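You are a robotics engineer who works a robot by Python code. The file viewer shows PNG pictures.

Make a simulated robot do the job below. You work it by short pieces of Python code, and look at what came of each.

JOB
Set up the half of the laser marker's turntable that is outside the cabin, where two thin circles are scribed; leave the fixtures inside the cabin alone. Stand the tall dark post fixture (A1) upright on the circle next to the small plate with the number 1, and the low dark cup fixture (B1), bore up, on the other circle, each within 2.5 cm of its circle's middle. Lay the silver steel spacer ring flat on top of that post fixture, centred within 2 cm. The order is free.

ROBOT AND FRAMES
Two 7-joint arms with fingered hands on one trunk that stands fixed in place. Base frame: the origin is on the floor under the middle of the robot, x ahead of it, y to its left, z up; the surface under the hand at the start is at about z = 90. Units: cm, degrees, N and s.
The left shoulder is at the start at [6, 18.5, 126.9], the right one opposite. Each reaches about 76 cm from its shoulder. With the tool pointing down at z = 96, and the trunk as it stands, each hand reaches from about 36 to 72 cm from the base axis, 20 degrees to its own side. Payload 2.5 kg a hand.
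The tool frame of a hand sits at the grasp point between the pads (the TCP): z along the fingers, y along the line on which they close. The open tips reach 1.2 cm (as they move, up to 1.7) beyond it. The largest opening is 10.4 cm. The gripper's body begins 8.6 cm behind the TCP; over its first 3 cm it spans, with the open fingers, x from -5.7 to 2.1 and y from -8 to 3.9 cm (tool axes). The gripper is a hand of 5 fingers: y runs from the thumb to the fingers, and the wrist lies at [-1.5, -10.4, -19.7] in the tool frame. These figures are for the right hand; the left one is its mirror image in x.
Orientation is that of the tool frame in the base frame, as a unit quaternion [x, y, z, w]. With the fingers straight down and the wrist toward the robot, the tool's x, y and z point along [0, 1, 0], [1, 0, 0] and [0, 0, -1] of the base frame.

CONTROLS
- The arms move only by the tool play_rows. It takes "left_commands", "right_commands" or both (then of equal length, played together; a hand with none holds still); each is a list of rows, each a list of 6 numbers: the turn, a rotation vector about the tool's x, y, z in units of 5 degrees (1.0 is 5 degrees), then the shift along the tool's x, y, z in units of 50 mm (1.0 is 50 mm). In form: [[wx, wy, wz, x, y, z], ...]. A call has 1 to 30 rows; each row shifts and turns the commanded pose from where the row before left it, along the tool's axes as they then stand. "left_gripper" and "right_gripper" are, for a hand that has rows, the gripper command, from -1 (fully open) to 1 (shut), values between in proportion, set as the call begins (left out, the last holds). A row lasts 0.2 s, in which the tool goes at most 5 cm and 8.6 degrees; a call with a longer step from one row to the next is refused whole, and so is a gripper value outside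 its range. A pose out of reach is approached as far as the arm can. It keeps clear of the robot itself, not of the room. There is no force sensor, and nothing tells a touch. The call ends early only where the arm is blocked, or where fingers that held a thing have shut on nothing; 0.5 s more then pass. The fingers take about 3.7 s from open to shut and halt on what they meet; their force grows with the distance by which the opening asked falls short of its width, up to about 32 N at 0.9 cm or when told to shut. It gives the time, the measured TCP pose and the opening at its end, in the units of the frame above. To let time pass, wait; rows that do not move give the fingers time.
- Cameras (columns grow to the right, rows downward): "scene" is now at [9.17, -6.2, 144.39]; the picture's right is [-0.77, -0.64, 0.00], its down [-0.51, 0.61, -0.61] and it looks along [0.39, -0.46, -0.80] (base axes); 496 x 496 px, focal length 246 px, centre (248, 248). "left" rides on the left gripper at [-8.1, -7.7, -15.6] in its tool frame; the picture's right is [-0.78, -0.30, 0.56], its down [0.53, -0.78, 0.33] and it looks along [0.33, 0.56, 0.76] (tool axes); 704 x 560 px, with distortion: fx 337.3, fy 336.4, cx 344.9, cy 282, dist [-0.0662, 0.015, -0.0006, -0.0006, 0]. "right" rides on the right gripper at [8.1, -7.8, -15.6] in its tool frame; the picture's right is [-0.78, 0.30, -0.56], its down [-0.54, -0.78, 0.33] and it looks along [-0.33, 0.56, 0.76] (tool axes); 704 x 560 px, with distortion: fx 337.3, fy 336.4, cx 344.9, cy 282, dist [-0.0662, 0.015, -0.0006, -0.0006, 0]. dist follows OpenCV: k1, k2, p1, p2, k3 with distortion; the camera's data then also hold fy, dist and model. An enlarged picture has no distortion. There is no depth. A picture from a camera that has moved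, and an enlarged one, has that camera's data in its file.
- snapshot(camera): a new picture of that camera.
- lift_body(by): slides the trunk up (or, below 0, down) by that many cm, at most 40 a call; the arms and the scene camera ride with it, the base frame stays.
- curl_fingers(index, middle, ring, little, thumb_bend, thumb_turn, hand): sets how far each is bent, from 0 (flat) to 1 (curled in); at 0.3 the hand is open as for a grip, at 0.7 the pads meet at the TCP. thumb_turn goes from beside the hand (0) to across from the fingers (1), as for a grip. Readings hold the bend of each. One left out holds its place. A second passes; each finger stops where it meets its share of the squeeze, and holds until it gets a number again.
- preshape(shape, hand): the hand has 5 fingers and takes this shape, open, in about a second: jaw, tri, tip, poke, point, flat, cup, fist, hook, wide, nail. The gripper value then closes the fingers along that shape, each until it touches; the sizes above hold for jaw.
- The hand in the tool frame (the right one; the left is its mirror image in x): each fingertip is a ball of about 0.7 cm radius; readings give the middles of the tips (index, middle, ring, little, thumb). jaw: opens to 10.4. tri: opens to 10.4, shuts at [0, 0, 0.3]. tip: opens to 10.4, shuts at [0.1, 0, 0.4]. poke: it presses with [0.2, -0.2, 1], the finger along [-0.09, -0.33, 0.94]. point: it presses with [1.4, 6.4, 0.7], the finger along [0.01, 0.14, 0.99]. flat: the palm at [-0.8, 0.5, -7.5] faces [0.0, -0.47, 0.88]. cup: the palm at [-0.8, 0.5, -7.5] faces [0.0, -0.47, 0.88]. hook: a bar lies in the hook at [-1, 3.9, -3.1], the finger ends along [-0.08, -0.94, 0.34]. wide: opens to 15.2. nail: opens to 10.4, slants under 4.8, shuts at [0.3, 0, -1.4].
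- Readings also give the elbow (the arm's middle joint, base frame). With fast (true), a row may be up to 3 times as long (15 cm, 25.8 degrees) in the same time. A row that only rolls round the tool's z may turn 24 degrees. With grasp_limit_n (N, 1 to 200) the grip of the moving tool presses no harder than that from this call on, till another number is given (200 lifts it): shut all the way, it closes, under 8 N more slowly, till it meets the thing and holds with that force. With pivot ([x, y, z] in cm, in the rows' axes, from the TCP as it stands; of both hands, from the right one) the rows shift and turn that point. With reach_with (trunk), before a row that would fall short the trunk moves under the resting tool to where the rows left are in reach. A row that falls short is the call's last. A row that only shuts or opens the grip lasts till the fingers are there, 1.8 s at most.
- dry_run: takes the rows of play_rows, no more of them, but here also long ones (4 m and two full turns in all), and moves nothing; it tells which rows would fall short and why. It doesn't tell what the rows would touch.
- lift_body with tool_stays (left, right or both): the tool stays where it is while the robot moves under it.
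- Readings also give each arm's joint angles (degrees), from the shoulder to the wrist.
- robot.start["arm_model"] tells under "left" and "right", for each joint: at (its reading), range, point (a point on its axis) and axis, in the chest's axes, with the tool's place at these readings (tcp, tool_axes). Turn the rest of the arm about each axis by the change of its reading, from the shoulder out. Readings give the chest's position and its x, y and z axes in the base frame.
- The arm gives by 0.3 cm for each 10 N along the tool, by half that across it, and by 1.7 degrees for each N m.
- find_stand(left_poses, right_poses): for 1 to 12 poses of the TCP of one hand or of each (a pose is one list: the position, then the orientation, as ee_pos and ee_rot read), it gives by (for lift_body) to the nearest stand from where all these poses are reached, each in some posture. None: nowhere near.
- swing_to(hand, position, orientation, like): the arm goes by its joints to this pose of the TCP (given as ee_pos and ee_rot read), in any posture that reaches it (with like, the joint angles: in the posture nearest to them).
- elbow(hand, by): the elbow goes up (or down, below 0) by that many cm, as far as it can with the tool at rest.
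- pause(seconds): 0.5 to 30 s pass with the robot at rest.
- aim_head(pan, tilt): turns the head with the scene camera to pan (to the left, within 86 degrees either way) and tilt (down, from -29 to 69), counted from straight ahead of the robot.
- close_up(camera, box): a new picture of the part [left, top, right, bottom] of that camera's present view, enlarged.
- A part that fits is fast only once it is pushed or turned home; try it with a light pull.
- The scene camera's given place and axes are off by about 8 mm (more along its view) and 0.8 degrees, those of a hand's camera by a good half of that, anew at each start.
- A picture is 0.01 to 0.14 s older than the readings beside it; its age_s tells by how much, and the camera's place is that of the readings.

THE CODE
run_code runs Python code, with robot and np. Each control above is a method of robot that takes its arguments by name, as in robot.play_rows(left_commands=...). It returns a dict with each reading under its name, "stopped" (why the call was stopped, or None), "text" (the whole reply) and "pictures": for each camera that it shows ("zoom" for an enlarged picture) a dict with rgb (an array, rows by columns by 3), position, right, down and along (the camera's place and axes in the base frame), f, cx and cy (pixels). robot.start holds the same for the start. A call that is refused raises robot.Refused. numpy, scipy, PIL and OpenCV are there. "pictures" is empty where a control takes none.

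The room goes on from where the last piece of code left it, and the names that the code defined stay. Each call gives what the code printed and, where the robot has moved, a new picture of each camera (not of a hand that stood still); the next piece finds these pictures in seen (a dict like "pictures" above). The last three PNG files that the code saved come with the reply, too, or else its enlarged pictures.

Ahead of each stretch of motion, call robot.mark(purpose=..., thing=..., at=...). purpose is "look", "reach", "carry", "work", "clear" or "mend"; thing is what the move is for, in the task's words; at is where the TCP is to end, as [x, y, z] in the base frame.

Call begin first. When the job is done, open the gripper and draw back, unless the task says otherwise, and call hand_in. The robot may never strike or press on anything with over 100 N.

Request:
begin()

```text
The code runs in /workdir/runs/start0.
time: 0.0
left_ee_pos: [52.83, -5.23, 115.27]
left_ee_rot: [0.707, 0.707, 0.0, 0.0]
left_opening: 10.39
left_shape: jaw
left_bend: [0.3, 0.3, 0.3, 0.3, 0.3, 0.97]
left_fingertips: [[-0.58, 5.86, 0.35], [1.03, 5.92, 0.42], [2.81, 5.99, 0.01], [4.3, 5.63, -1.88], [0.0, -5.88, 0.16]]
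left_joint angles: [91.1, 6.3, -74.0, 78.9, 52.9, -92.8, 66.7]
left_elbow: [32.93, 19.38, 127.92]
right_ee_pos: [30.31, -39.08, 122.53]
right_ee_rot: [0.707, 0.707, 0.0, 0.0]
right_opening: 10.4
right_shape: jaw
right_bend: [0.3, 0.3, 0.3, 0.3, 0.3, 0.97]
right_fingertips: [[0.59, 5.82, 0.32], [-1.05, 5.9, 0.37], [-2.88, 5.86, -0.09], [-4.28, 5.68, -1.9], [0.01, -5.93, 0.21]]
right_joint angles: [70.2, 117.5, -41.8, 119.3, 107.7, -74.7, 9.9]
right_elbow: [-4.35, -43.25, 132.38]
trunk travel left (down, up): [-66.4, 27.6]
chest position: [0.02, -0.08, 126.94]
chest axes: [[1.0, 0.0004, 0.0], [-0.0004, 1.0, 0.0], [0.0, 0.0, 1.0]]
head pan, tilt: [-50.2, 52.8]
at 0 s; pictures: scene, right, left
```

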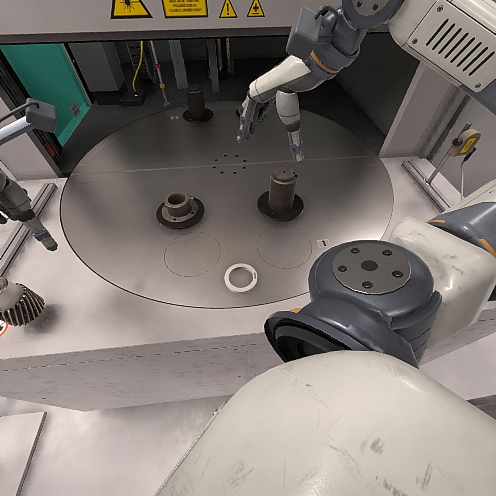

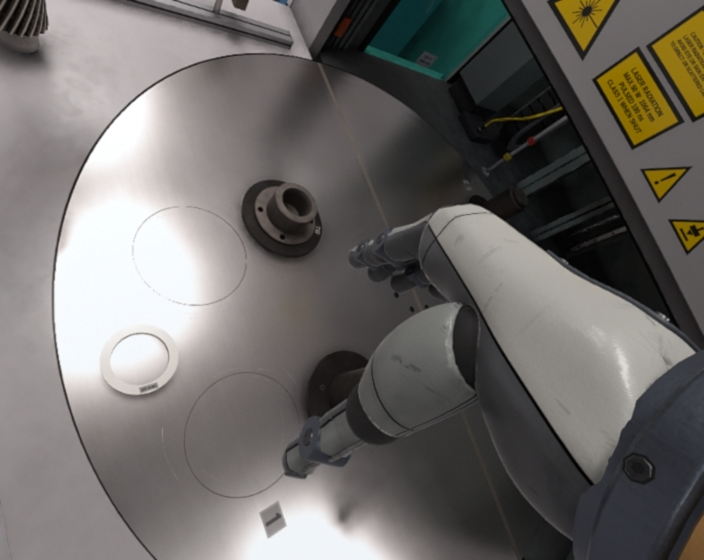

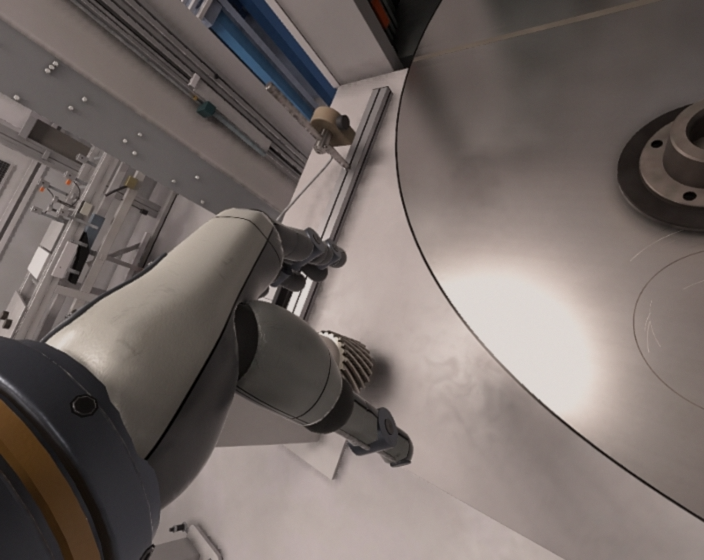

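```python
print(robot.start.keys())
for k,v in robot.start['pictures'].items():
    print(k,{a:b for a,b in v.items() if a!='rgb'})
print(robot.start['arm_model'])
from PIL import Image
Z={}
for n,(c,b) in {'a':('scene',[140,160,340,320]),'post':('scene',[245,155,325,235]),'cup':('scene',[140,170,220,250])}.items():
    r=robot.close_up(camera=c,box=b)
    p=r['pictures']['zoom']; Z[n]=p
    print(p['rgb'].shape,{a:b for a,b in p.items() if a!='rgb'})
    Image.fromarray(p['rgb']).save(n+'.png')
```

```text
dict_keys(['stopped', 'text', 'time', 'left_ee_pos', 'left_ee_rot', 'left_opening', 'left_shape', 'left_bend', 'left_fingertips', 'left_joint angles', 'left_elbow', 'right_ee_pos', 'right_ee_rot', 'right_opening', 'right_shape', 'right_bend', 'right_fingertips', 'right_joint angles', 'right_elbow', 'trunk travel left (down, up)', 'chest position', 'chest axes', 'head pan, tilt', 'pictures', 'arm_model'])
scene {'position': array([  9.17,  -6.2 , 144.39]), 'right': array([-0.7682, -0.6402,  0.    ]), 'down': array([-0.5097,  0.6116, -0.6051]), 'along': array([ 0.3874, -0.4648, -0.7962]), 'f': 245.6, 'cx': 248.0, 'cy': 248.0, 'age_s': 0.117}
right {'position': array([ 22.52, -31.07, 137.97]), 'right': array([ 0.2954, -0.7761,  0.5572]), 'down': array([-0.7771, -0.5344, -0.3324]), 'along': array([ 0.5558, -0.3348, -0.7609]), 'f': 337.3, 'cx': 344.9, 'cy': 282.0, 'fy': 336.4, 'dist': array([-0.0662,  0.015 , -0.0006, -0.0006,  0.    ]), 'model': 'radial', 'age_s': 0.135}
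left {'position': array([ 45.24, -13.33, 130.9 ]), 'right': array([-0.2927, -0.7767, -0.5577]), 'down': array([-0.7788,  0.5321, -0.3324]), 'along': array([ 0.5548,  0.337 , -0.7606]), 'f': 337.3, 'cx': 344.9, 'cy': 282.0, 'fy': 336.4, 'dist': array([-0.0662,  0.015 , -0.0006, -0.0006,  0.    ]), 'model': 'radial', 'age_s': 0.106}
{'left': {'at': [91.09, 6.27, -74.0, 78.95, 52.87, -92.75, 66.7], 'range': [[-66.0, 170.0], [-23.0, 147.0], [-147.0, 147.0], [2.0, 144.0], [-164.0, 164.0], [-115.0, 115.0], [-172.0, 172.0]], 'point': [[6.0, 12.62, 0.0], [6.0, 18.5, 0.0], [14.05, 19.38, 0.15], [33.03, 19.54, 1.07], [37.34, 12.49, 3.3], [42.44, -3.72, 8.18], [45.75, -3.71, 3.78]], 'axis': [[0.0, -1.0, 0.0], [-0.0191, 0.0, 0.9998], [-0.9938, -0.1093, -0.019], [0.0485, -0.274, -0.9605], [-0.2884, 0.9168, -0.2761], [-0.7331, -0.3969, -0.5523], [-0.6014, -0.0009, 0.799]], 'slides': [False, False, False, False, False, False, False], 'tcp': [52.88, -5.2, -11.55], 'tool_axes': [[-0.0017, 1.0, -0.0001], [1.0, 0.0017, -0.0006], [-0.0006, -0.0001, -1.0]]}, 'right': {'at': [70.22, 117.47, -41.8, 119.3, 107.74, -74.68, 9.9], 'range': [[-66.0, 170.0], [-23.0, 147.0], [-147.0, 147.0], [2.0, 144.0], [-164.0, 164.0], [-115.0, 115.0], [-172.0, 172.0]], 'point': [[6.0, -12.62, 0.0], [6.0, -18.5, 0.0], [2.48, -25.69, 1.26], [-4.1, -43.07, 5.22], [3.57, -43.54, 8.98], [19.79, -40.6, 15.36], [23.1, -40.61, 10.97]], 'axis': [[0.0, -1.0, 0.0], [-0.3384, 0.0, -0.941], [-0.4341, -0.8873, 0.1561], [-0.3969, 0.3439, 0.851], [0.9177, 0.166, 0.3609], [0.1373, -0.9851, 0.104], [0.602, -0.0004, -0.7985]], 'slides': [False, False, False, False, False, False, False], 'tcp': [30.24, -39.11, -4.36], 'tool_axes': [[0.0, 1.0, -0.0005], [1.0, 0.0, 0.0002], [0.0002, -0.0005, -1.0]]}}
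(496, 496, 3) {'position': array([  9.17,  -6.2 , 144.39]), 'right': array([-0.7682, -0.6402,  0.    ]), 'down': array([-0.5097,  0.6116, -0.6051]), 'along': array([ 0.3874, -0.4648, -0.7962]), 'f': 609.1, 'cx': 267.8, 'cy': 267.8, 'age_s': 0.117}
(496, 496, 3) {'position': array([  9.17,  -6.2 , 144.39]), 'right': array([-0.7682, -0.6402,  0.    ]), 'down': array([-0.5097,  0.6116, -0.6051]), 'along': array([ 0.3874, -0.4648, -0.7962]), 'f': 1522.7, 'cx': 18.6, 'cy': 576.6, 'age_s': 0.117}
(496, 496, 3) {'position': array([  9.17,  -6.2 , 144.39]), 'right': array([-0.7682, -0.6402,  0.    ]), 'down': array([-0.5097,  0.6116, -0.6051]), 'along': array([ 0.3874, -0.4648, -0.7962]), 'f': 1522.7, 'cx': 669.6, 'cy': 483.6, 'age_s': 0.117}
at 0 s; pictures: a.png, post.png, cup.png
```

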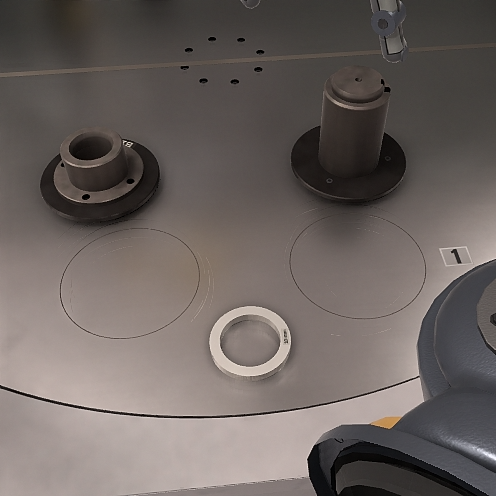

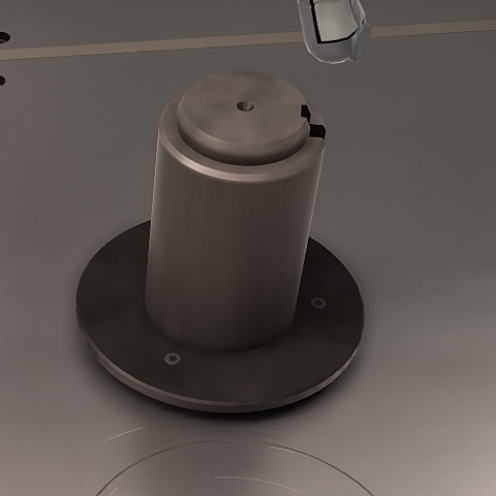

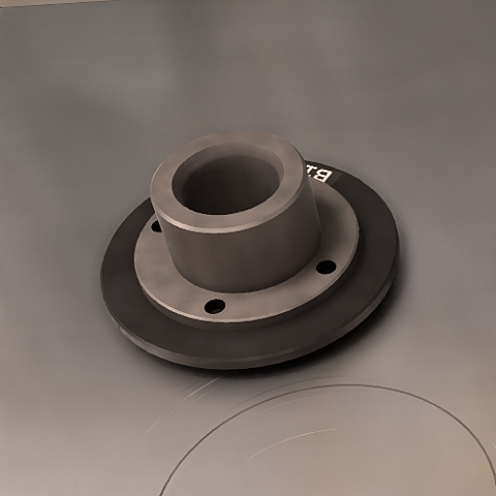

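```python
for n,(c,b) in {'rring':('right',[80,300,200,420]),'rcup':('right',[220,160,340,280]),'sring':('scene',[215,252,267,304])}.items():
    r=robot.close_up(camera=c,box=b)
    p=r['pictures']['zoom']; Z[n]=p
    print(p['rgb'].shape,{a:b for a,b in p.items() if a!='rgb'})
    Image.fromarray(p['rgb']).save(n+'.png')
```

```text
(563, 704, 3) {'position': array([ 22.52, -31.07, 137.97]), 'right': array([ 0.2954, -0.7761,  0.5572]), 'down': array([-0.7771, -0.5344, -0.3324]), 'along': array([ 0.5558, -0.3348, -0.7609]), 'f': 1498.0, 'cx': 1293.0, 'cy': -81.5, 'age_s': 0.135}
(563, 704, 3) {'position': array([ 22.52, -31.07, 137.97]), 'right': array([ 0.2954, -0.7761,  0.5572]), 'down': array([-0.7771, -0.5344, -0.3324]), 'along': array([ 0.5558, -0.3348, -0.7609]), 'f': 1554.4, 'cx': 655.5, 'cy': 572.5, 'age_s': 0.135}
(496, 496, 3) {'position': array([  9.17,  -6.2 , 144.39]), 'right': array([-0.7682, -0.6402,  0.    ]), 'down': array([-0.5097,  0.6116, -0.6051]), 'along': array([ 0.3874, -0.4648, -0.7962]), 'f': 2342.6, 'cx': 314.8, 'cy': -38.2, 'age_s': 0.117}
at 0 s; pictures: rring.png, rcup.png, sring.png
```

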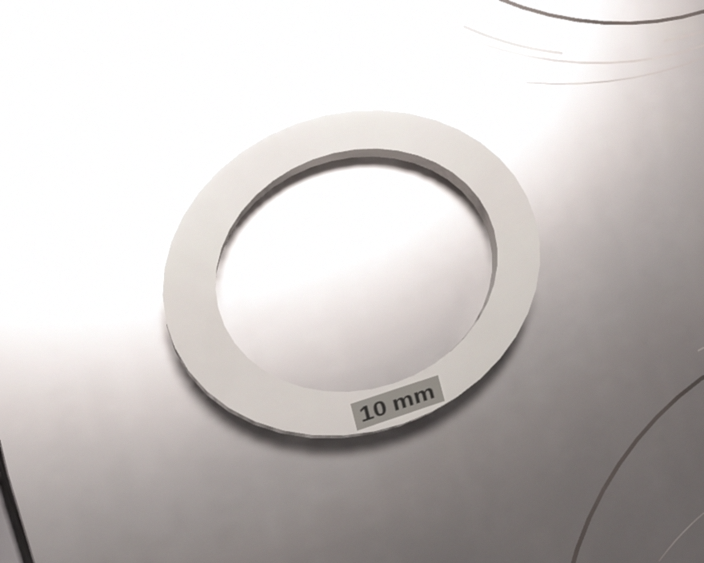

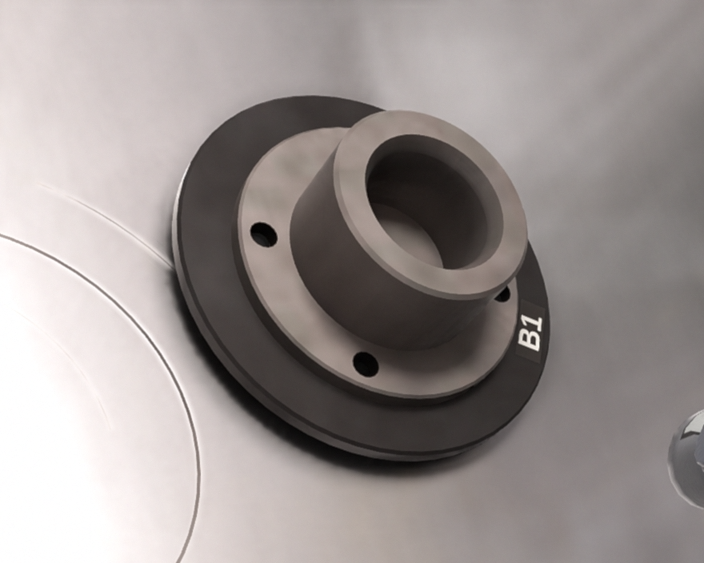

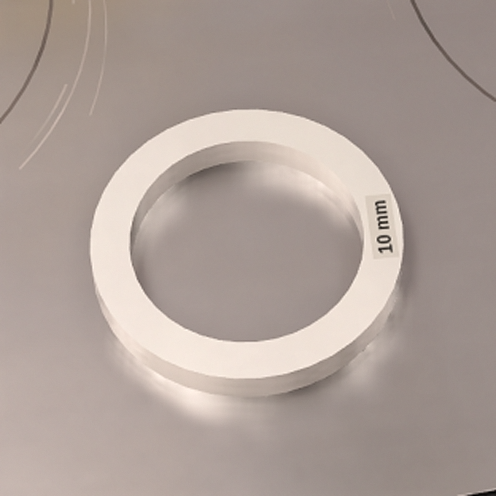

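```python
import cv2
from scipy.spatial.transform import Rotation as Rot
from scipy.optimize import least_squares
def ray(p,uv):
    uv=np.array(uv,float)
    if 'dist' in p and p.get('dist') is not None:
        K=np.array([[p['f'],0,p['cx']],[0,p.get('fy',p['f']),p['cy']],[0,0,1]])
        x,y=cv2.undistortPoints(uv.reshape(1,1,2),K,np.array(p['dist'])).ravel()
    else:
        x=(uv[0]-p['cx'])/p['f']; y=(uv[1]-p['cy'])/p.get('fy',p['f'])
    d=np.array(p['along'])+x*np.array(p['right'])+y*np.array(p['down'])
    return np.array(p['position'],float), d/np.linalg.norm(d)
def onz(p,uv,z):
    o,d=ray(p,uv); return o+d*(z-o[2])/d[2]
def proj(p,P):
    P=np.atleast_2d(np.array(P,float))-p['position']
    c=np.stack([P@p['right'],P@p['down'],P@p['along']],1)
    x=c[:,0]/c[:,2]; y=c[:,1]/c[:,2]
    if p.get('dist') is not None:
        k1,k2,p1,p2,k3=p['dist']; r2=x*x+y*y; s=1+k1*r2+k2*r2*r2
        x,y=x*s+2*p1*x*y+p2*(r2+2*x*x), y*s+p1*(r2+2*y*y)+2*p2*x*y
    return np.stack([p['f']*x+p['cx'],p.get('fy',p['f'])*y+p['cy']],1)
def tri(obs):
    A=np.zeros((3,3));b=np.zeros(3)
    for p,uv in obs:
        o,d=ray(p,uv);M=np.eye(3)-np.outer(d,d);A+=M;b+=M@o
    X=np.linalg.solve(A,b)
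    return X.round(2),[round(float(np.linalg.norm(np.cross(X-ray(p,uv)[0],ray(p,uv)[1]))),2) for p,uv in obs]
def fitc(P):
    P=np.array(P)[:,:2]
    A=np.c_[2*P,np.ones(len(P))];s=np.linalg.lstsq(A,(P**2).sum(1),rcond=None)[0]
    r=np.sqrt(s[2]+s[0]**2+s[1]**2)
    return s[:2].round(2),round(r,2),np.std(np.linalg.norm(P-s[:2],axis=1)).round(3)
S0=robot.start['pictures']
print('ring label',tri([(Z['rring'],(398,403)),(Z['sring'],(382,226))]))
print('ring ctr',tri([(Z['rring'],(353,273)),(Z['sring'],(247,242))]))
print('cup top',tri([(Z['rcup'],(433,201)),(Z['cup'],(228,179))]))
print('plate 1',tri([(S0['right'],(273,519)),(Z['a'],(455,256))]))
print('circ1',tri([(S0['right'],(243,434)),(Z['a'],(357,266))]))
print('circ2',tri([(S0['right'],(190,255)),(Z['a'],(130,282))]))
for n,(c,b) in {'lcup':('left',[584,90,704,240]),'rc1':('right',[170,350,330,540]),'rc2':('right',[120,190,270,320])}.items():
    r=robot.close_up(camera=c,box=b)
    p=r['pictures']['zoom']; Z[n]=p
    Image.fromarray(p['rgb']).save(n+'.png')
```

```text
ring label (array([ 28.11, -32.57,  89.86]), [0.53, 0.53])
ring ctr (array([ 30.52, -29.78,  90.  ]), [0.53, 0.53])
cup top (array([ 63.56, -36.76,  93.05]), [0.17, 0.17])
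plate 1 (array([ 19.91, -54.46,  89.06]), [0.91, 0.91])
circ1 (array([ 28.08, -46.31,  88.21]), [0.8, 0.8])
circ2 (array([ 46.95, -27.46,  88.18]), [0.29, 0.29])
at 0 s; pictures: lcup.png, rc1.png, rc2.png
```

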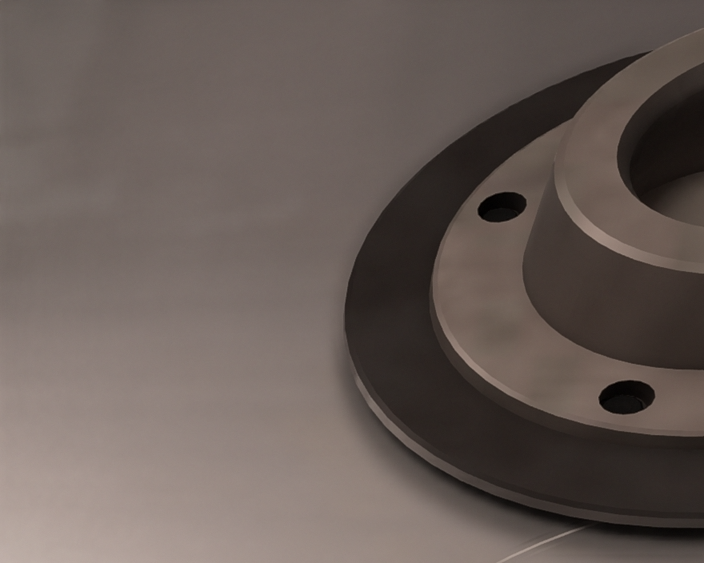

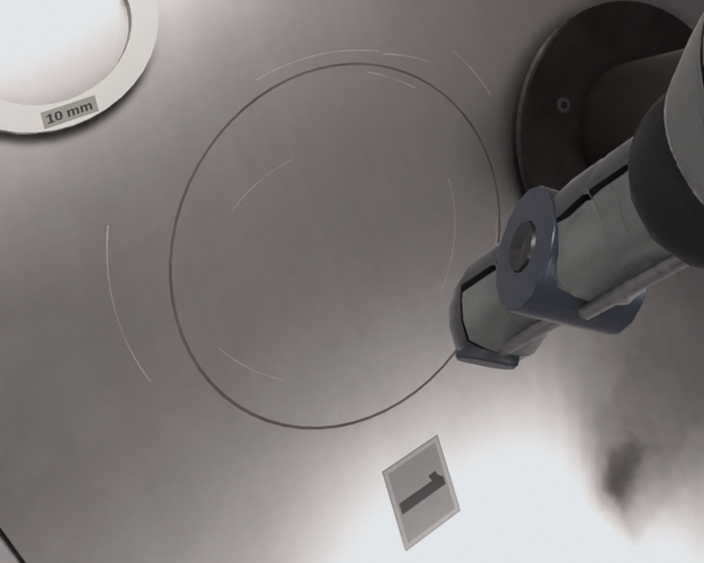

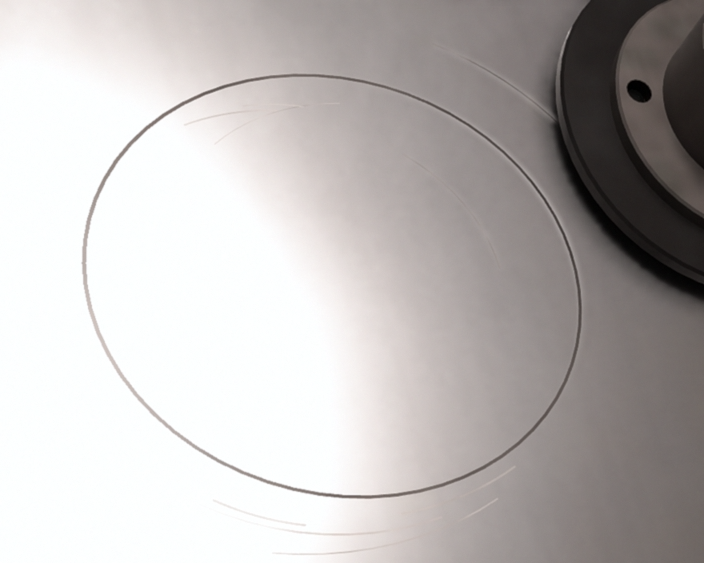

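```python
def gray(p): return cv2.GaussianBlur(p['rgb'].astype(np.float32).mean(2),(0,0),0.8)
from scipy.ndimage import map_coordinates
def circ3(c,r,n=72,a0=0,a1=360):
    a=np.radians(np.linspace(a0,a1,n,endpoint=False))
    return np.c_[c[0]+r*np.cos(a),c[1]+r*np.sin(a),np.full(n,c[2])]
def snap_dark(p,c,r,w,n=90,minc=12):
    g=gray(p);out=[]
    A=proj(p,circ3(c,r-w,n));B=proj(p,circ3(c,r+w,n))
    front=(circ3(c,r,n)-p['position'])@p['along']>15
    for a,b,f in zip(A,B,front):
        H,W=g.shape
        if not f or min(*a,*b)<2 or max(a[0],b[0])>W-3 or max(a[1],b[1])>H-3: continue
        L=np.linalg.norm(b-a);m=int(L*4)+1
        t=np.linspace(0,1,m);pts=a+np.outer(t,b-a)
        v=map_coordinates(g,[pts[:,1],pts[:,0]],order=1)
        k=10
        if m<=2*k+2: continue
        s=np.minimum(v[:-2*k],v[2*k:])-v[k:-k]
        i=np.argmax(s)
        if s[i]>minc: out.append(pts[i+k])
    return np.array(out)
for nm,p,pts in [('c1 r',Z['rc1'],[(170,270),(355,64),(497,200),(315,428),(215,140),(205,375)]),('c2 r',Z['rc2'],[(84,262),(300,74),(580,310),(365,497)]),
  ('c1 s',Z['a'],[(290,262),(350,214),(426,273),(365,319)]),('c2 s',Z['a'],[(61,293),(140,228),(199,272),(117,338)]),
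  ('tt r',S0['right'],[(53,290),(270,54),(150,555),(100,138)]),('tt s',S0['scene'],[(60,205),(225,308),(393,205),(120,288)]),('tt l',S0['left'],[(396,140),(440,2),(700,519),(480,345)]),
  ('c2 l',S0['left'],[(634,320),(700,252),(700,407),(655,275)])]:
    print(nm,fitc([onz(p,u,90) for u in pts]))
for nm,p,pts in [('ring o r',Z['rring'],[(163,290),(375,110),(541,255),(325,436)]),('ring i r',Z['rring'],[(216,282),(370,149),(497,260),(338,391)]),
   ('ring o s',Z['sring'],[(90,245),(250,109),(403,243),(247,378)]),('ring i s',Z['sring'],[(130,243),(250,141),(365,240),(247,342)])]:
    print(nm,fitc([onz(p,u,91) for u in pts]))
print(tri([(Z['cup'],(215,306)),(Z['rcup'],(263,235)),(Z['lcup'],(627,397))]))
print(tri([(Z['rcup'],(263,235)),(Z['lcup'],(627,397))]))
for n,(c,b) in {'rh':('scene',[220,80,320,180]),'lh':('scene',[0,190,80,270]),'ptop':('scene',[263,156,305,198])}.items():
    r=robot.close_up(camera=c,box=b)
    p=r['pictures']['zoom']; Z[n]=p
    Image.fromarray(p['rgb']).save(n+'.png')
```

```text
c1 r (array([ 27.7 , -46.53]), np.float64(7.85), np.float64(0.011))
c2 r (array([ 46.31, -28.02]), np.float64(7.85), np.float64(0.001))
c1 s (array([ 28.28, -44.95]), np.float64(7.54), np.float64(0.086))
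c2 s (array([ 46.25, -27.01]), np.float64(7.53), np.float64(0.026))
tt r (array([ 67.21, -67.09]), np.float64(60.22), np.float64(0.004))
tt s (array([ 66.81, -64.53]), np.float64(58.19), np.float64(0.091))
tt l (array([ 67.79, -67.6 ]), np.float64(59.97), np.float64(0.112))
c2 l (array([ 46.81, -28.87]), np.float64(7.78), np.float64(0.018))
ring o r (array([ 30.13, -30.19]), np.float64(4.24), np.float64(0.002))
ring i r (array([ 30.13, -30.17]), np.float64(3.16), np.float64(0.005))
ring o s (array([ 30.69, -29.22]), np.float64(4.09), np.float64(0.02))
ring i s (array([ 30.66, -29.22]), np.float64(3.06), np.float64(0.022))
(array([ 58.8 , -32.34,  91.64]), [0.96, 0.02, 0.94])
(array([ 58.31, -32.52,  92.77]), [0.36, 0.36])
at 0 s; pictures: rh.png, lh.png, ptop.png
```

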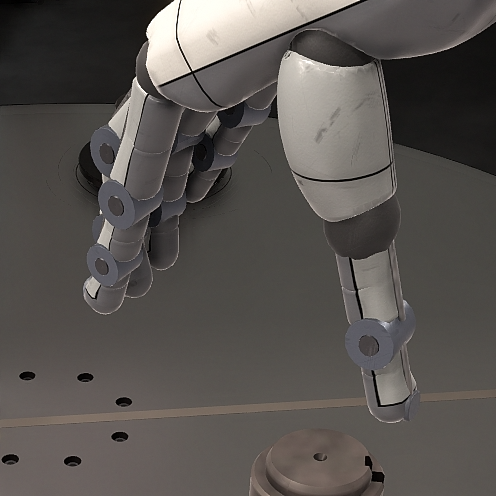

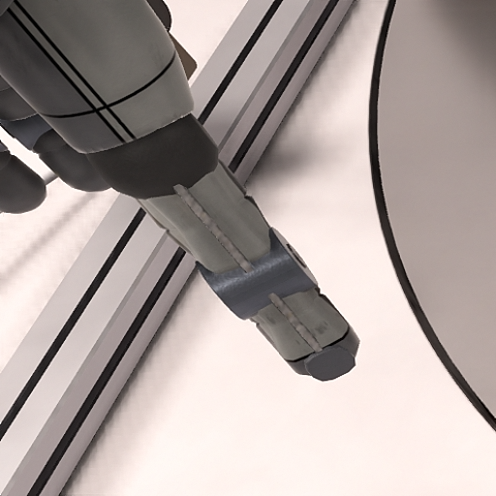

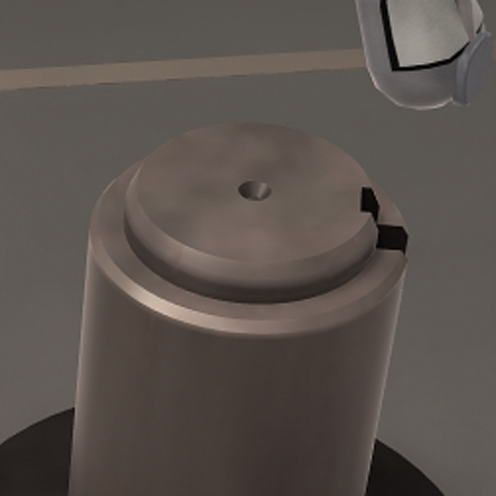

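```python
def corr(p,e):
    # e: 3 shift (cam axes, cm), 3 rot (cam axes, deg)
    q=dict(p);M=np.stack([p['right'],p['down'],p['along']],1)
    q['position']=np.array(p['position'])+M@np.array(e[:3])
    M2=M@Rot.from_rotvec(np.radians(e[3:6])).as_matrix()
    q['right'],q['down'],q['along']=M2.T
    return q
curves=[]
def addc(name,cam,p,c,r,w,n=90,minc=10):
    pts=snap_dark(p,[c[0],c[1],90],r,w,n,minc)
    P=np.array([onz(p,u,90) for u in pts])
    keep=np.ones(len(P),bool)
    for th in [0.6,0.4,0.3,0.25]:
        cc,rr,sd=fitc(P[keep]); keep=np.abs(np.linalg.norm(P[:,:2]-cc,axis=1)-rr)<th
    print(name,cam,len(pts),keep.sum(),fitc(P[keep]))
    curves.append((name,cam,p,pts[keep]))
addc('c1','right',Z['rc1'],(27.7,-46.53),7.85,0.4)
addc('c2','right',Z['rc2'],(46.31,-28.02),7.85,0.4)
addc('c1','scene',Z['a'],(28.28,-44.95),7.54,0.8)
addc('c2','scene',Z['a'],(46.25,-27.01),7.53,0.8)
addc('c2','left',S0['left'],(46.81,-28.87),7.78,0.8)
addc('tt','right',S0['right'],(67.21,-67.09),60.22,1.0,360,25)
addc('tt','left',S0['left'],(67.79,-67.6),59.97,1.0,360,25)
addc('tt','scene',S0['scene'],(66.81,-64.53),58.19,1.8,360,25)
curves+= [('ro','right',Z['rring'],np.array([(163,290),(375,110),(541,255),(325,436)])),('ri','right',Z['rring'],np.array([(216,282),(370,149),(497,260),(338,391)])),
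 ('ro','scene',Z['sring'],np.array([(90,245),(250,109),(403,243),(247,378)])),('ri','scene',Z['sring'],np.array([(130,243),(250,141),(365,240),(247,342)]))]
st=robot.start
def tipw(s,h,i): return np.array(s[h+'_ee_pos'])+Rot.from_quat(s[h+'_ee_rot']).apply(np.array(s[h+'_fingertips'][i]))
print(proj(Z['rh'],[tipw(st,'right',i) for i in range(5)]),proj(Z['lh'],[tipw(st,'left',i) for i in range(5)]))
print(proj(S0['right'],[tipw(st,'right',i) for i in range(5)]),proj(S0['left'],[tipw(st,'left',i) for i in range(5)]))
for n,(c,b) in {'rt':('right',[265,410,365,490]),'ri':('right',[335,220,435,300]),'lt':('left',[340,400,440,480])}.items():
    r=robot.close_up(camera=c,box=b)
    p=r['pictures']['zoom']; Z[n]=p
    im=p['rgb'].copy()
    for i in range(5):
        P=tipw(st,c,i);u=proj(p,P)[0];rad=0.7*p['f']/((P-p['position'])@p['along'])
        cv2.circle(im,(int(u[0]),int(u[1])),int(rad),(255,0,0),1)
    Image.fromarray(im).save(n+'.png')
```

```text
c1 right 78 77 (array([ 27.72, -46.53]), np.float64(7.87), np.float64(0.007))
c2 right 90 90 (array([ 46.3 , -28.02]), np.float64(7.84), np.float64(0.008))
c1 scene 69 69 (array([ 28.45, -45.05]), np.float64(7.58), np.float64(0.035))
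c2 scene 74 74 (array([ 46.35, -26.99]), np.float64(7.57), np.float64(0.033))
c2 left 26 26 (array([ 46.88, -28.83]), np.float64(7.76), np.float64(0.011))
tt right 85 85 (array([ 66.99, -66.16]), np.float64(59.45), np.float64(0.03))
tt left 68 68 (array([ 67.76, -67.39]), np.float64(59.66), np.float64(0.04))
tt scene 81 81 (array([ 66.81, -63.65]), np.float64(57.36), np.float64(0.066))
[[137.80899833 266.27077093]
 [165.22857513 248.9260576 ]
 [197.9245721  217.32420798]
 [228.02412774 153.14776772]
 [433.15751654 377.36618476]] [[ 164.63026569  102.52776374]
 [ 103.41450775  134.71214241]
 [  19.00660688  158.61662541]
 [-100.47225875  144.42375868]
 [ 333.84319566  321.18978354]]
[[360.15984588 261.05894117]
 [378.58576872 273.96825677]
 [402.63646142 286.60208047]
 [436.37806208 291.16556353]
 [303.23341827 451.83316405]] [[331.72119154 264.35934023]
 [313.89787361 277.14936634]
 [290.58580837 288.21373853]
 [255.7470054  295.28966542]
 [387.33423919 455.03041231]]
at 0 s; pictures: rt.png, ri.png, lt.png
```

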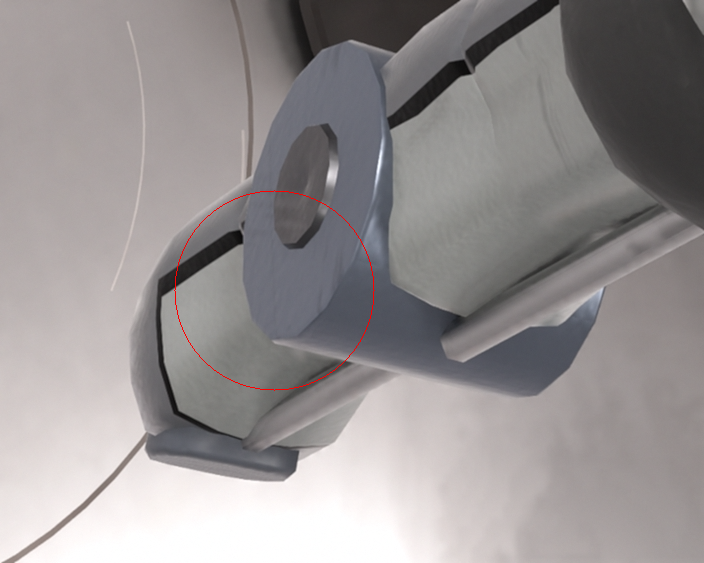

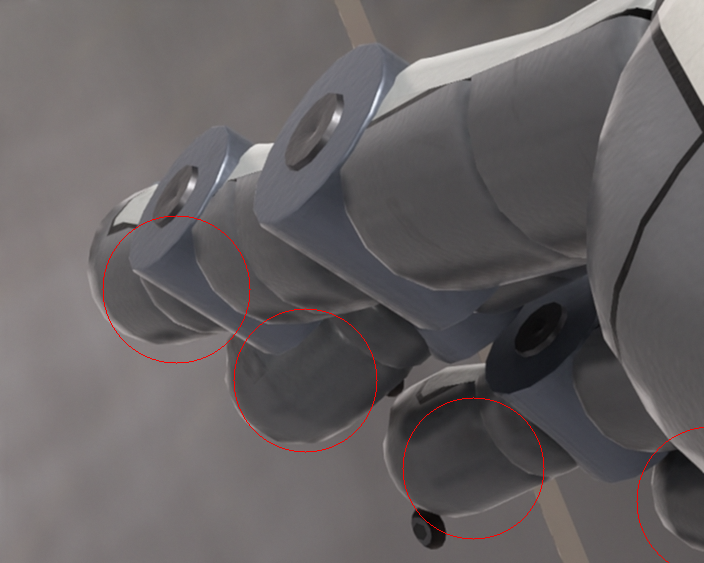

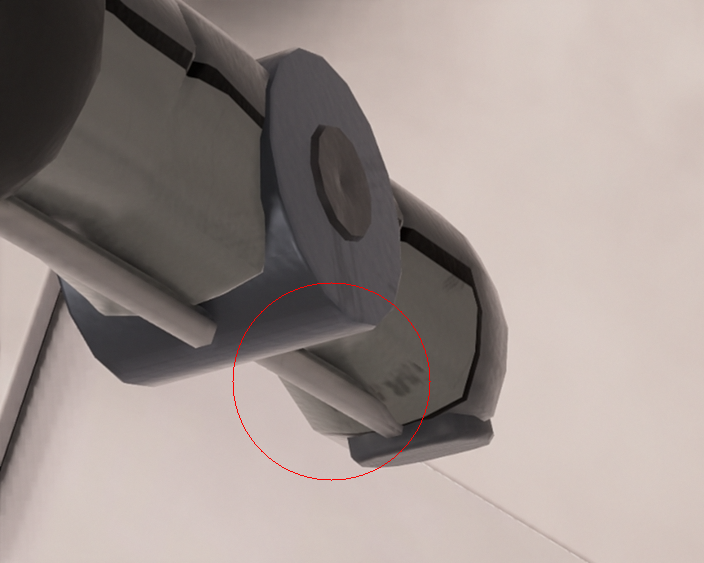

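```python
known=[('scene',Z['rh'],(388,398),tipw(st,'right',4)),('scene',Z['rh'],(104,293),tipw(st,'right',0)),('scene',Z['rh'],(133,277),tipw(st,'right',1)),('scene',Z['rh'],(162,250),tipw(st,'right',2)),
('scene',Z['lh'],(318,338),tipw(st,'left',4)),('scene',Z['lh'],(15,183),tipw(st,'left',2)),
('right',Z['rt'],(232,338),tipw(st,'right',4)),('right',Z['ri'],(160,272),tipw(st,'right',0)),('right',Z['ri'],(298,372),tipw(st,'right',1)),('right',Z['ri'],(456,447),tipw(st,'right',2)),
('left',Z['lt'],(405,328),tipw(st,'left',4)),('left',S0['left'],(336,257),tipw(st,'left',0))]
points=[[('scene',Z['cup'],(215,306)),('right',Z['rcup'],(263,235)),('left',Z['lcup'],(627,397))],
[('scene',Z['cup'],(326,267)),('right',Z['rcup'],(365,364))],
[('right',Z['rring'],(398,403)),('scene',Z['sring'],(382,226))],
[('right',Z['rcup'],(433,201)),('scene',Z['cup'],(228,179))],
[('right',Z['rc1'],(421,492)),('scene',Z['a'],(455,256))]]
cams=['scene','right','left']
def unpack(x):
    E={c:x[6*i:6*i+6] for i,c in enumerate(cams)}
    zt=x[18]
    C={'tt':(x[19],x[20],zt,x[21]),'c1':(x[22],x[23],zt,x[26]),'c2':(x[24],x[25],zt,x[26]),'ro':(x[27],x[28],zt+1,x[29]),'ri':(x[27],x[28],zt+1,x[30])}
    return E,zt,C,x[31:].reshape(-1,3)
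def rays(p,uvs):
    uvs=np.array(uvs,float)
    if p.get('dist') is not None:
        K=np.array([[p['f'],0,p['cx']],[0,p.get('fy',p['f']),p['cy']],[0,0,1]])
        xy=cv2.undistortPoints(uvs.reshape(-1,1,2),K,np.array(p['dist'])).reshape(-1,2)
    else: xy=(uvs-[p['cx'],p['cy']])/p['f']
    return p['along']+np.outer(xy[:,0],p['right'])+np.outer(xy[:,1],p['down'])
def onzs(p,uvs,z):
    d=rays(p,uvs);return p['position']+d*((z-p['position'][2])/d[:,2])[:,None]
def perr(q,uv,P):
    return (proj(q,P)[0]-uv)/q['f']*((P-q['position'])@q['along'])
def res(x):
    E,zt,C,PP=unpack(x);r=[]
    for c in cams:
        k=1 if c=='scene' else 0.55
        r+=list(E[c]/(k*np.array([0.6,0.6,1.0,0.6,0.6,0.6])))
    r.append((zt-90)/1.0)
    for n,c,p,pts in curves:
        P=onzs(corr(p,E[c]),pts,C[n][2])
        r+=list((np.linalg.norm(P[:,:2]-C[n][:2],axis=1)-C[n][3])/((0.12 if n=='tt' else 0.05)*np.sqrt(max(1,len(pts)/8))))
    for c,p,uv,P in known: r+=list(perr(corr(p,E[c]),uv,P)/0.25)
    for ob,P in zip(points,PP):
        for c,p,uv in ob: r+=list(perr(corr(p,E[c]),uv,P)/0.08)
    r.append((PP[2][2]-zt-1)/0.05); r.append((PP[4][2]-zt)/0.1)
    return np.array(r)
x0=np.r_[np.zeros(18),90,67,-66,59,27.7,-46.5,46.3,-28,7.8,30.1,-30.2,4.2,3.1,np.concatenate([tri([(p,u) for c,p,u in ob])[0] for ob in points])]
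sol=least_squares(res,x0);E,zt,C,PP=unpack(sol.x)
sd=np.sqrt(np.diag(np.linalg.inv(sol.jac.T@sol.jac)))
np.set_printoptions(precision=2,suppress=True,linewidth=150)
print(sol.cost,E,zt,{k:np.array(v) for k,v in C.items()},PP,sd,sep='\n')
for c,p,uv,P in known: print(c,perr(corr(p,E[c]),uv,P))
```

```text
14.664876424857631
{'scene': array([ 0.94,  0.18, -0.97,  0.81,  0.13,  0.31]), 'right': array([ 0.15,  0.2 ,  0.73,  0.15, -0.01,  0.1 ]), 'left': array([-0.31,  0.32,  0.06, -0.14, -0.03,  0.16])}
89.72111392123693
{'tt': array([ 67.57, -66.9 ,  89.72,  59.74]), 'c1': array([ 28.11, -46.83,  89.72,   7.82]), 'c2': array([ 46.63, -28.4 ,  89.72,   7.82]), 'ro': array([ 30.48, -30.55,  90.72,   4.22]), 'ri': array([ 30.48, -30.55,  90.72,   3.15])}
[[ 58.65 -32.7   91.9 ]
 [ 56.53 -38.02  91.87]
 [ 27.9  -33.16  90.72]
 [ 60.96 -36.69  96.03]
 [ 19.7  -54.88  89.74]]
[0.18 0.2  0.18 0.19 0.17 0.16 0.14 0.11 0.17 0.16 0.19 0.18 0.16 0.16 0.23 0.25 0.24 0.23 0.32 0.39 0.45 0.48 0.15 0.21 0.2  0.12 0.05 0.14 0.13
 0.03 0.03 0.28 0.15 0.35 0.35 0.19 0.43 0.14 0.16 0.33 0.37 0.18 0.39 0.17 0.28 0.34]
scene [0.08 0.11]
scene [0.08 0.06]
scene [0.01 0.02]
scene [ 0.11 -0.12]
scene [0.09 0.13]
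scene [-0.01  0.09]
right [ 0.05 -0.09]
right [ 0.03 -0.03]
right [-0.01 -0.09]
right [0.15 0.06]
left [-0.17  0.02]
left [0.03 0.1 ]
at 0 s; pictures: none, as the robot has not moved
```

```python
cs=lambda n: corr(Z[n],E['scene']); cr=lambda n: corr(Z[n],E['right']); cl=lambda n: corr(Z[n],E['left'])
for z in [90.5,90.9,91.3]:
    print(z,'cup base s',fitc(onzs(cs('cup'),[(100,275),(130,335),(235,362),(350,325),(398,240),(360,180),(135,205)],z)),
      'r',fitc(onzs(cr('rcup'),[(177,225),(205,140),(310,96),(550,310),(420,452),(250,375)],z)),
      'l',fitc(onzs(cl('lcup'),[(345,310),(420,170),(640,52),(400,420),(600,508)],z)))
    print(z,'post base s',fitc(onzs(cs('post'),[(77,305),(100,247),(150,219),(364,318),(335,257),(225,405),(130,378),(320,378)],z)),
       'r',fitc(onzs(cr('rc1'),[(517,135),(540,52),(620,1),(690,25),(527,188)],z)))
for z in [95.5,96,96.5]:
    print(z,'cup top s',fitc(onzs(cs('cup'),[(150,190),(235,131),(306,172),(222,233)],z)),'r',fitc(onzs(cr('rcup'),[(333,170),(400,110),(527,230),(460,300),(375,262)],z)),
     'l',fitc(onzs(cl('lcup'),[(553,165),(600,85),(700,29),(700,273),(600,245)],z)))
for z in [91.9]:
    print('cup foot',fitc(onzs(cs('cup'),[(170,258),(240,293),(305,268),(321,238)],z)),fitc(onzs(cr('rcup'),[(290,235),(325,305),(410,349)],z)),fitc(onzs(cl('lcup'),[(523,270),(560,333),(690,369)],z)))
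for z in [90.9,91.3]:
    print('post foot',fitc(onzs(cs('post'),[(146,307),(170,338),(222,351),(270,341),(295,315)],z)))
for z in [101,102,103,104,105]:
    print(z,onz(cs('ptop'),(255,190),z),'top',fitc(onzs(cs('ptop'),[(133,185),(255,123),(250,263),(160,235),(340,243)],z)),
    'boss foot',fitc(onzs(cs('ptop'),[(127,230),(165,278),(250,303),(340,285)],z-1)),'body',fitc(onzs(cs('ptop'),[(88,240),(140,309),(250,336),(350,318),(406,258)],z-1.3)))
```

```text
90.5 cup base s (array([ 61.48, -37.02]), np.float64(7.62), np.float64(0.067)) r (array([ 61.62, -36.85]), np.float64(7.57), np.float64(0.058)) l (array([ 61.27, -37.11]), np.float64(7.55), np.float64(0.04))
90.5 post base s (array([ 38.76, -60.13]), np.float64(7.55), np.float64(0.071)) r (array([ 38.55, -60.09]), np.float64(7.8), np.float64(0.059))
90.9 cup base s (array([ 61.09, -36.79]), np.float64(7.56), np.float64(0.067)) r (array([ 61.29, -36.8 ]), np.float64(7.51), np.float64(0.058)) l (array([ 61.11, -36.87]), np.float64(7.47), np.float64(0.04))
90.9 post base s (array([ 38.54, -59.74]), np.float64(7.49), np.float64(0.07)) r (array([ 38.42, -59.85]), np.float64(7.74), np.float64(0.059))
91.3 cup base s (array([ 60.7 , -36.57]), np.float64(7.51), np.float64(0.066)) r (array([ 60.96, -36.76]), np.float64(7.44), np.float64(0.057)) l (array([ 60.95, -36.63]), np.float64(7.4), np.float64(0.04))
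91.3 post base s (array([ 38.31, -59.34]), np.float64(7.44), np.float64(0.07)) r (array([ 38.29, -59.6 ]), np.float64(7.67), np.float64(0.058))
95.5 cup top s (array([ 61.37, -36.95]), np.float64(3.77), np.float64(0.005)) r (array([ 61.42, -36.82]), np.float64(3.8), np.float64(0.01)) l (array([ 61.21, -36.96]), np.float64(3.77), np.float64(0.013))
96 cup top s (array([ 60.83, -36.64]), np.float64(3.73), np.float64(0.005)) r (array([ 60.96, -36.76]), np.float64(3.75), np.float64(0.01)) l (array([ 60.98, -36.62]), np.float64(3.72), np.float64(0.013))
96.5 cup top s (array([ 60.29, -36.33]), np.float64(3.69), np.float64(0.005)) r (array([ 60.5 , -36.69]), np.float64(3.71), np.float64(0.01)) l (array([ 60.75, -36.28]), np.float64(3.66), np.float64(0.013))
cup foot (array([ 61.03, -36.75]), np.float64(3.81), np.float64(0.031)) (array([ 61.58, -36.85]), np.float64(4.03), np.float64(0.0)) (array([ 61.01, -36.76]), np.float64(3.74), np.float64(0.0))
post foot (array([ 38.62, -59.95]), np.float64(4.0), np.float64(0.052))
post foot (array([ 38.39, -59.56]), np.float64(3.97), np.float64(0.052))
101 [ 39.86 -62.12 101.  ] top (array([ 39.93, -61.99]), np.float64(2.99), np.float64(0.021)) boss foot (array([ 39.79, -62.01]), np.float64(3.18), np.float64(0.0)) body (array([ 39.85, -61.93]), np.float64(4.1), np.float64(0.04))
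102 [ 39.14 -60.85 102.  ] top (array([ 39.21, -60.73]), np.float64(2.93), np.float64(0.021)) boss foot (array([ 39.09, -60.78]), np.float64(3.11), np.float64(0.0)) body (array([ 39.14, -60.7 ]), np.float64(4.01), np.float64(0.039))
103 [ 38.41 -59.59 103.  ] top (array([ 38.48, -59.46]), np.float64(2.86), np.float64(0.02)) boss foot (array([ 38.38, -59.54]), np.float64(3.04), np.float64(0.0)) body (array([ 38.44, -59.48]), np.float64(3.91), np.float64(0.038))
104 [ 37.69 -58.32 104.  ] top (array([ 37.76, -58.2 ]), np.float64(2.79), np.float64(0.02)) boss foot (array([ 37.67, -58.3 ]), np.float64(2.97), np.float64(0.0)) body (array([ 37.74, -58.25]), np.float64(3.82), np.float64(0.037))
105 [ 36.96 -57.05 105.  ] top (array([ 37.03, -56.93]), np.float64(2.72), np.float64(0.019)) boss foot (array([ 36.97, -57.06]), np.float64(2.89), np.float64(0.0)) body (array([ 37.04, -57.02]), np.float64(3.73), np.float64(0.036))
at 0 s; pictures: none, as the robot has not moved
```

```python
sS=corr(S0['scene'],E['scene']);sR=corr(S0['right'],E['right']);sL=corr(S0['left'],E['left'])
nrm=np.array([-1,1,0])/2**.5;ctr=np.array([67.57,-66.9,0])
for nm,ob in [('excl',[(sS,(228,10)),(sR,(663,183))]),('sign4',[(sS,(256,9)),(sR,(688,235))])]:
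    X,e=tri(ob);print(nm,X,e,(X-ctr)@nrm)
for nm,X in [('frame L',onz(sR,(312,60),zt)),('frame L2',onz(sL,(402,69),zt)),('frame R',onz(sS,(386,157),zt))]: print(nm,X,(X-ctr)@nrm)
R0=Rot.from_quat([2**-.5,2**-.5,0,0])
def Ry(yaw): return Rot.from_euler('z',yaw,degrees=True)*R0
from scipy.spatial.transform import Slerp
def rounded(W,rad):
    W=[np.array(w,float) for w in W];out=[W[0]]
    for i in range(1,len(W)-1):
        a,b,c=W[i-1],W[i],W[i+1];la=np.linalg.norm(a-b);lc=np.linalg.norm(c-b)
        r=rad[i-1] if hasattr(rad,'__len__') else rad
        A=b+(a-b)/la*min(r,la*(0.8 if i==1 else 0.5));Cc=b+(c-b)/lc*min(r,lc*(0.8 if i==len(W)-2 else 0.5))
        for t in np.linspace(0,1,15): out.append((1-t)**2*A+2*t*(1-t)*b+t*t*Cc)
    out.append(W[-1]);return np.array(out)
def plan(p0,Ra,W,Rb,v=3.0,rad=5,n=None,turn=(0,1)):
    P=rounded([p0]+list(W),rad);s=np.r_[0,np.cumsum(np.linalg.norm(np.diff(P,axis=0),axis=1))]
    ang=np.degrees((Ra.inv()*Rb).magnitude())
    if n is None: n=int(min(30,max(2,np.ceil(1.5*s[-1]/v),np.ceil(1.5*ang/(7.5*(turn[1]-turn[0]))))))
    t=np.linspace(0,1,n+1);u=3*t**2-2*t**3
    pos=np.stack([np.interp(u*s[-1],s,P[:,k]) for k in range(3)],1)
    Rs=Slerp([0,1],Rot.concatenate([Ra,Rb]))(np.clip((u-turn[0])/(turn[1]-turn[0]),0,1))
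    rows=[list(np.r_[np.degrees((Rs[i].inv()*Rs[i+1]).as_rotvec())/5,Rs[i].inv().apply(pos[i+1]-pos[i])/5]) for i in range(n)]
    return [[float(a) for a in r] for r in rows]
cmd={'p':np.array(st['right_ee_pos'],float),'R':Rot.from_quat(st['right_ee_rot'])}
def show(r):
    Rm=Rot.from_quat(r['right_ee_rot'])
    print('t',r['time'],'stopped',r['stopped'],'pos',r['right_ee_pos'],'cmd',cmd['p'],'rot err',np.degrees((Rm*cmd['R'].inv()).as_rotvec()),'open',r['right_opening'])
    print(' tips',np.array(r['right_fingertips']).tolist(),'bend',r['right_bend'],'joints',r['right_joint angles'],'elbow',r['right_elbow'],'chest',r['chest position'])
def go(W,Rb=None,v=3.0,rad=5,n=None,turn=(0,1),**kw):
    global last
    Rb=cmd['R'] if Rb is None else Rb
    rows=plan(cmd['p'],cmd['R'],W,Rb,v,rad,n,turn)
    r=robot.play_rows(right_commands=rows,**kw)
    cmd['p']=np.array(W[-1],float);cmd['R']=Rb;last=r;show(r);return r
def dry(seq):
    p,R=cmd['p'],cmd['R'];rows=[]
    for q,Rq in seq:
        q=np.array(q,float)
        rows.append([float(a) for a in np.r_[np.degrees((R.inv()*Rq).as_rotvec())/5,R.inv().apply(q-p)/5]]);p,R=q,Rq
    print(robot.dry_run(right_commands=rows)['text'])
dry([((38.5,-59.7,108),Ry(-40)),((38.5,-59.7,99),Ry(-40)),((28.1,-46.8,102),Ry(-40)),((28.1,-46.8,99),Ry(-40)),((28.1,-46.8,109),Ry(-40)),((61,-36.7,102),Ry(-20)),((61,-36.7,93.5),Ry(-20)),((46.6,-28.4,93.5),Ry(-20)),((46.6,-28.4,102),Ry(-20)),((30.5,-30.5,98),Ry(-35)),((30.5,-30.5,90.5),Ry(-35)),((30.5,-30.5,106),Ry(-35)),((28.1,-46.8,106),Ry(-35))])
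```

```text
excl [ 65.75 -68.54 133.43] [0.09, 0.09] 0.12727922061357336
sign4 [ 61.63 -74.5  133.21] [0.06, 0.06] -1.1737972567696715
frame L [108.32 -22.92  89.72] 2.2868258052048303
frame L2 [109.54 -22.04  89.72] 2.048100786359545
frame R [  22.23 -110.72   89.72] 1.0717344247230889
right hand would fall short: row 10, 12, 13 (row 10: joint 4 at its end (1 is at the shoulder); short by 2.2 cm and 2.0 degrees; another posture of the arm reaches the last pose; with reach_with the robot looks for a place from which the rows are in reach)
right fingertips at the last pose, as now bent (base frame): [[33.1, -49.7, 105.7], [32.2, -51.1, 105.6], [31.3, -52.5, 106.0], [30.2, -53.6, 107.9], [23.2, -43.5, 105.8]]
at 0 s; pictures: scene
```

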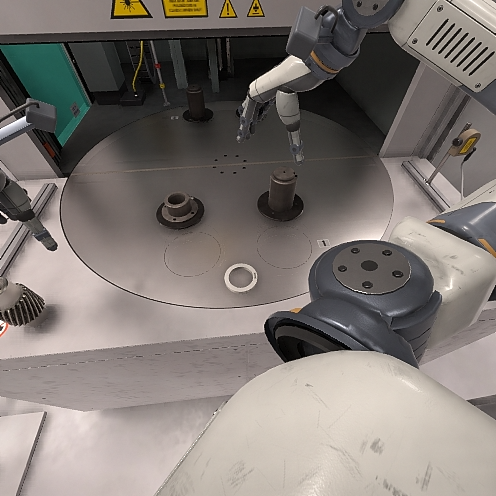

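```python
for a,b,c in [(0,25,0),(-15,25,0),(-10,35,0),(-10,15,-10)]:
    print(a,b,c)
    dry([((38.5,-59.7,108),Ry(a)),((38.5,-59.7,99),Ry(a)),((28.1,-46.8,102),Ry(a)),((28.1,-46.8,99),Ry(a)),((28.1,-46.8,108),Ry(a)),((30.5,-30.5,106),Ry(b)),((30.5,-30.5,90.5),Ry(b)),((30.5,-30.5,106),Ry(b)),((28.1,-46.8,107),Ry(b)),((28.1,-46.8,102.5),Ry(b)),((28.1,-46.8,108),Ry(b)),((61,-36.7,102),Ry(c)),((61,-36.7,93.5),Ry(c)),((46.6,-28.4,93.5),Ry(c)),((46.6,-28.4,108),Ry(c))])
```

```text
0 25 0
every row is in reach
right fingertips at the last pose, as now bent (base frame): [[52.3, -27.8, 107.7], [52.4, -29.5, 107.6], [52.4, -31.2, 108.0], [52.2, -32.7, 109.9], [40.6, -28.4, 107.8]]
-15 25 0
every row is in reach
right fingertips at the last pose, as now bent (base frame): [[52.3, -27.8, 107.7], [52.4, -29.5, 107.6], [52.4, -31.2, 108.0], [52.2, -32.7, 109.9], [40.6, -28.4, 107.8]]
-10 35 0
every row is in reach
right fingertips at the last pose, as now bent (base frame): [[52.3, -27.8, 107.7], [52.4, -29.5, 107.6], [52.4, -31.2, 108.0], [52.2, -32.7, 109.9], [40.6, -28.4, 107.8]]
-10 15 -10
every row is in reach
right fingertips at the last pose, as now bent (base frame): [[52.3, -28.9, 107.7], [52.1, -30.5, 107.6], [51.9, -32.2, 108.0], [51.4, -33.7, 109.9], [40.7, -27.4, 107.8]]
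at 0 s; pictures: scene
```

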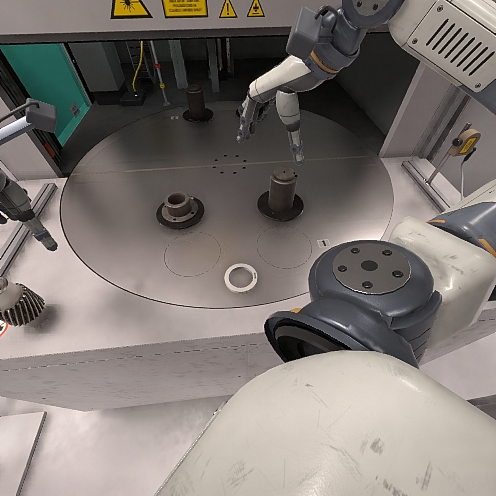

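```python
robot.mark(purpose='reach',thing='tall dark post fixture (A1)',at=[38.5,-59.4,99.0])
r=go([(38.5,-59.4,112),(38.5,-59.4,106.5)],Ry(0),v=4.0,rad=8)
def zoom(n,c,b,save=True):
    p=robot.close_up(camera=c,box=[int(x) for x in b])['pictures']['zoom'];Z[n]=p
    if save: Image.fromarray(p['rgb']).save(n+'.png')
    return p
def zoom_at(n,c,P,half,save=True):
    p=robot.snapshot(camera=c)['pictures'][c]
    u=proj(corr(p,E[c]),P)[0];H,W=p['rgb'].shape[:2]
    return zoom(n,c,[max(0,u[0]-half),max(0,u[1]-half),min(W,u[0]+half),min(H,u[1]+half)],save)
zoom_at('h1top','right',(38.5,-59.7,102.5),85)
zoom_at('h1all','right',(38.5,-59.7,96),130)
zoom_at('h1s','scene',(38.5,-59.7,102),50)
```

```text
t 2.7 stopped None pos [38.36, -59.53, 106.47] cmd [ 38.5 -59.4 106.5] rot err [0. 0. 0.] open 10.4
 tips [[0.59, 5.82, 0.32], [-1.05, 5.9, 0.37], [-2.88, 5.86, -0.09], [-4.28, 5.68, -1.9], [0.01, -5.93, 0.21]] bend [0.3, 0.3, 0.3, 0.3, 0.3, 0.97] joints [61.5, 92.6, -65.3, 60.4, 115.4, -56.8, -39.3] elbow [6.72, -45.65, 127.28] chest [0.02, -0.08, 126.94]
at 3 s; pictures: scene, right, h1top.png, h1all.png, h1s.png
```

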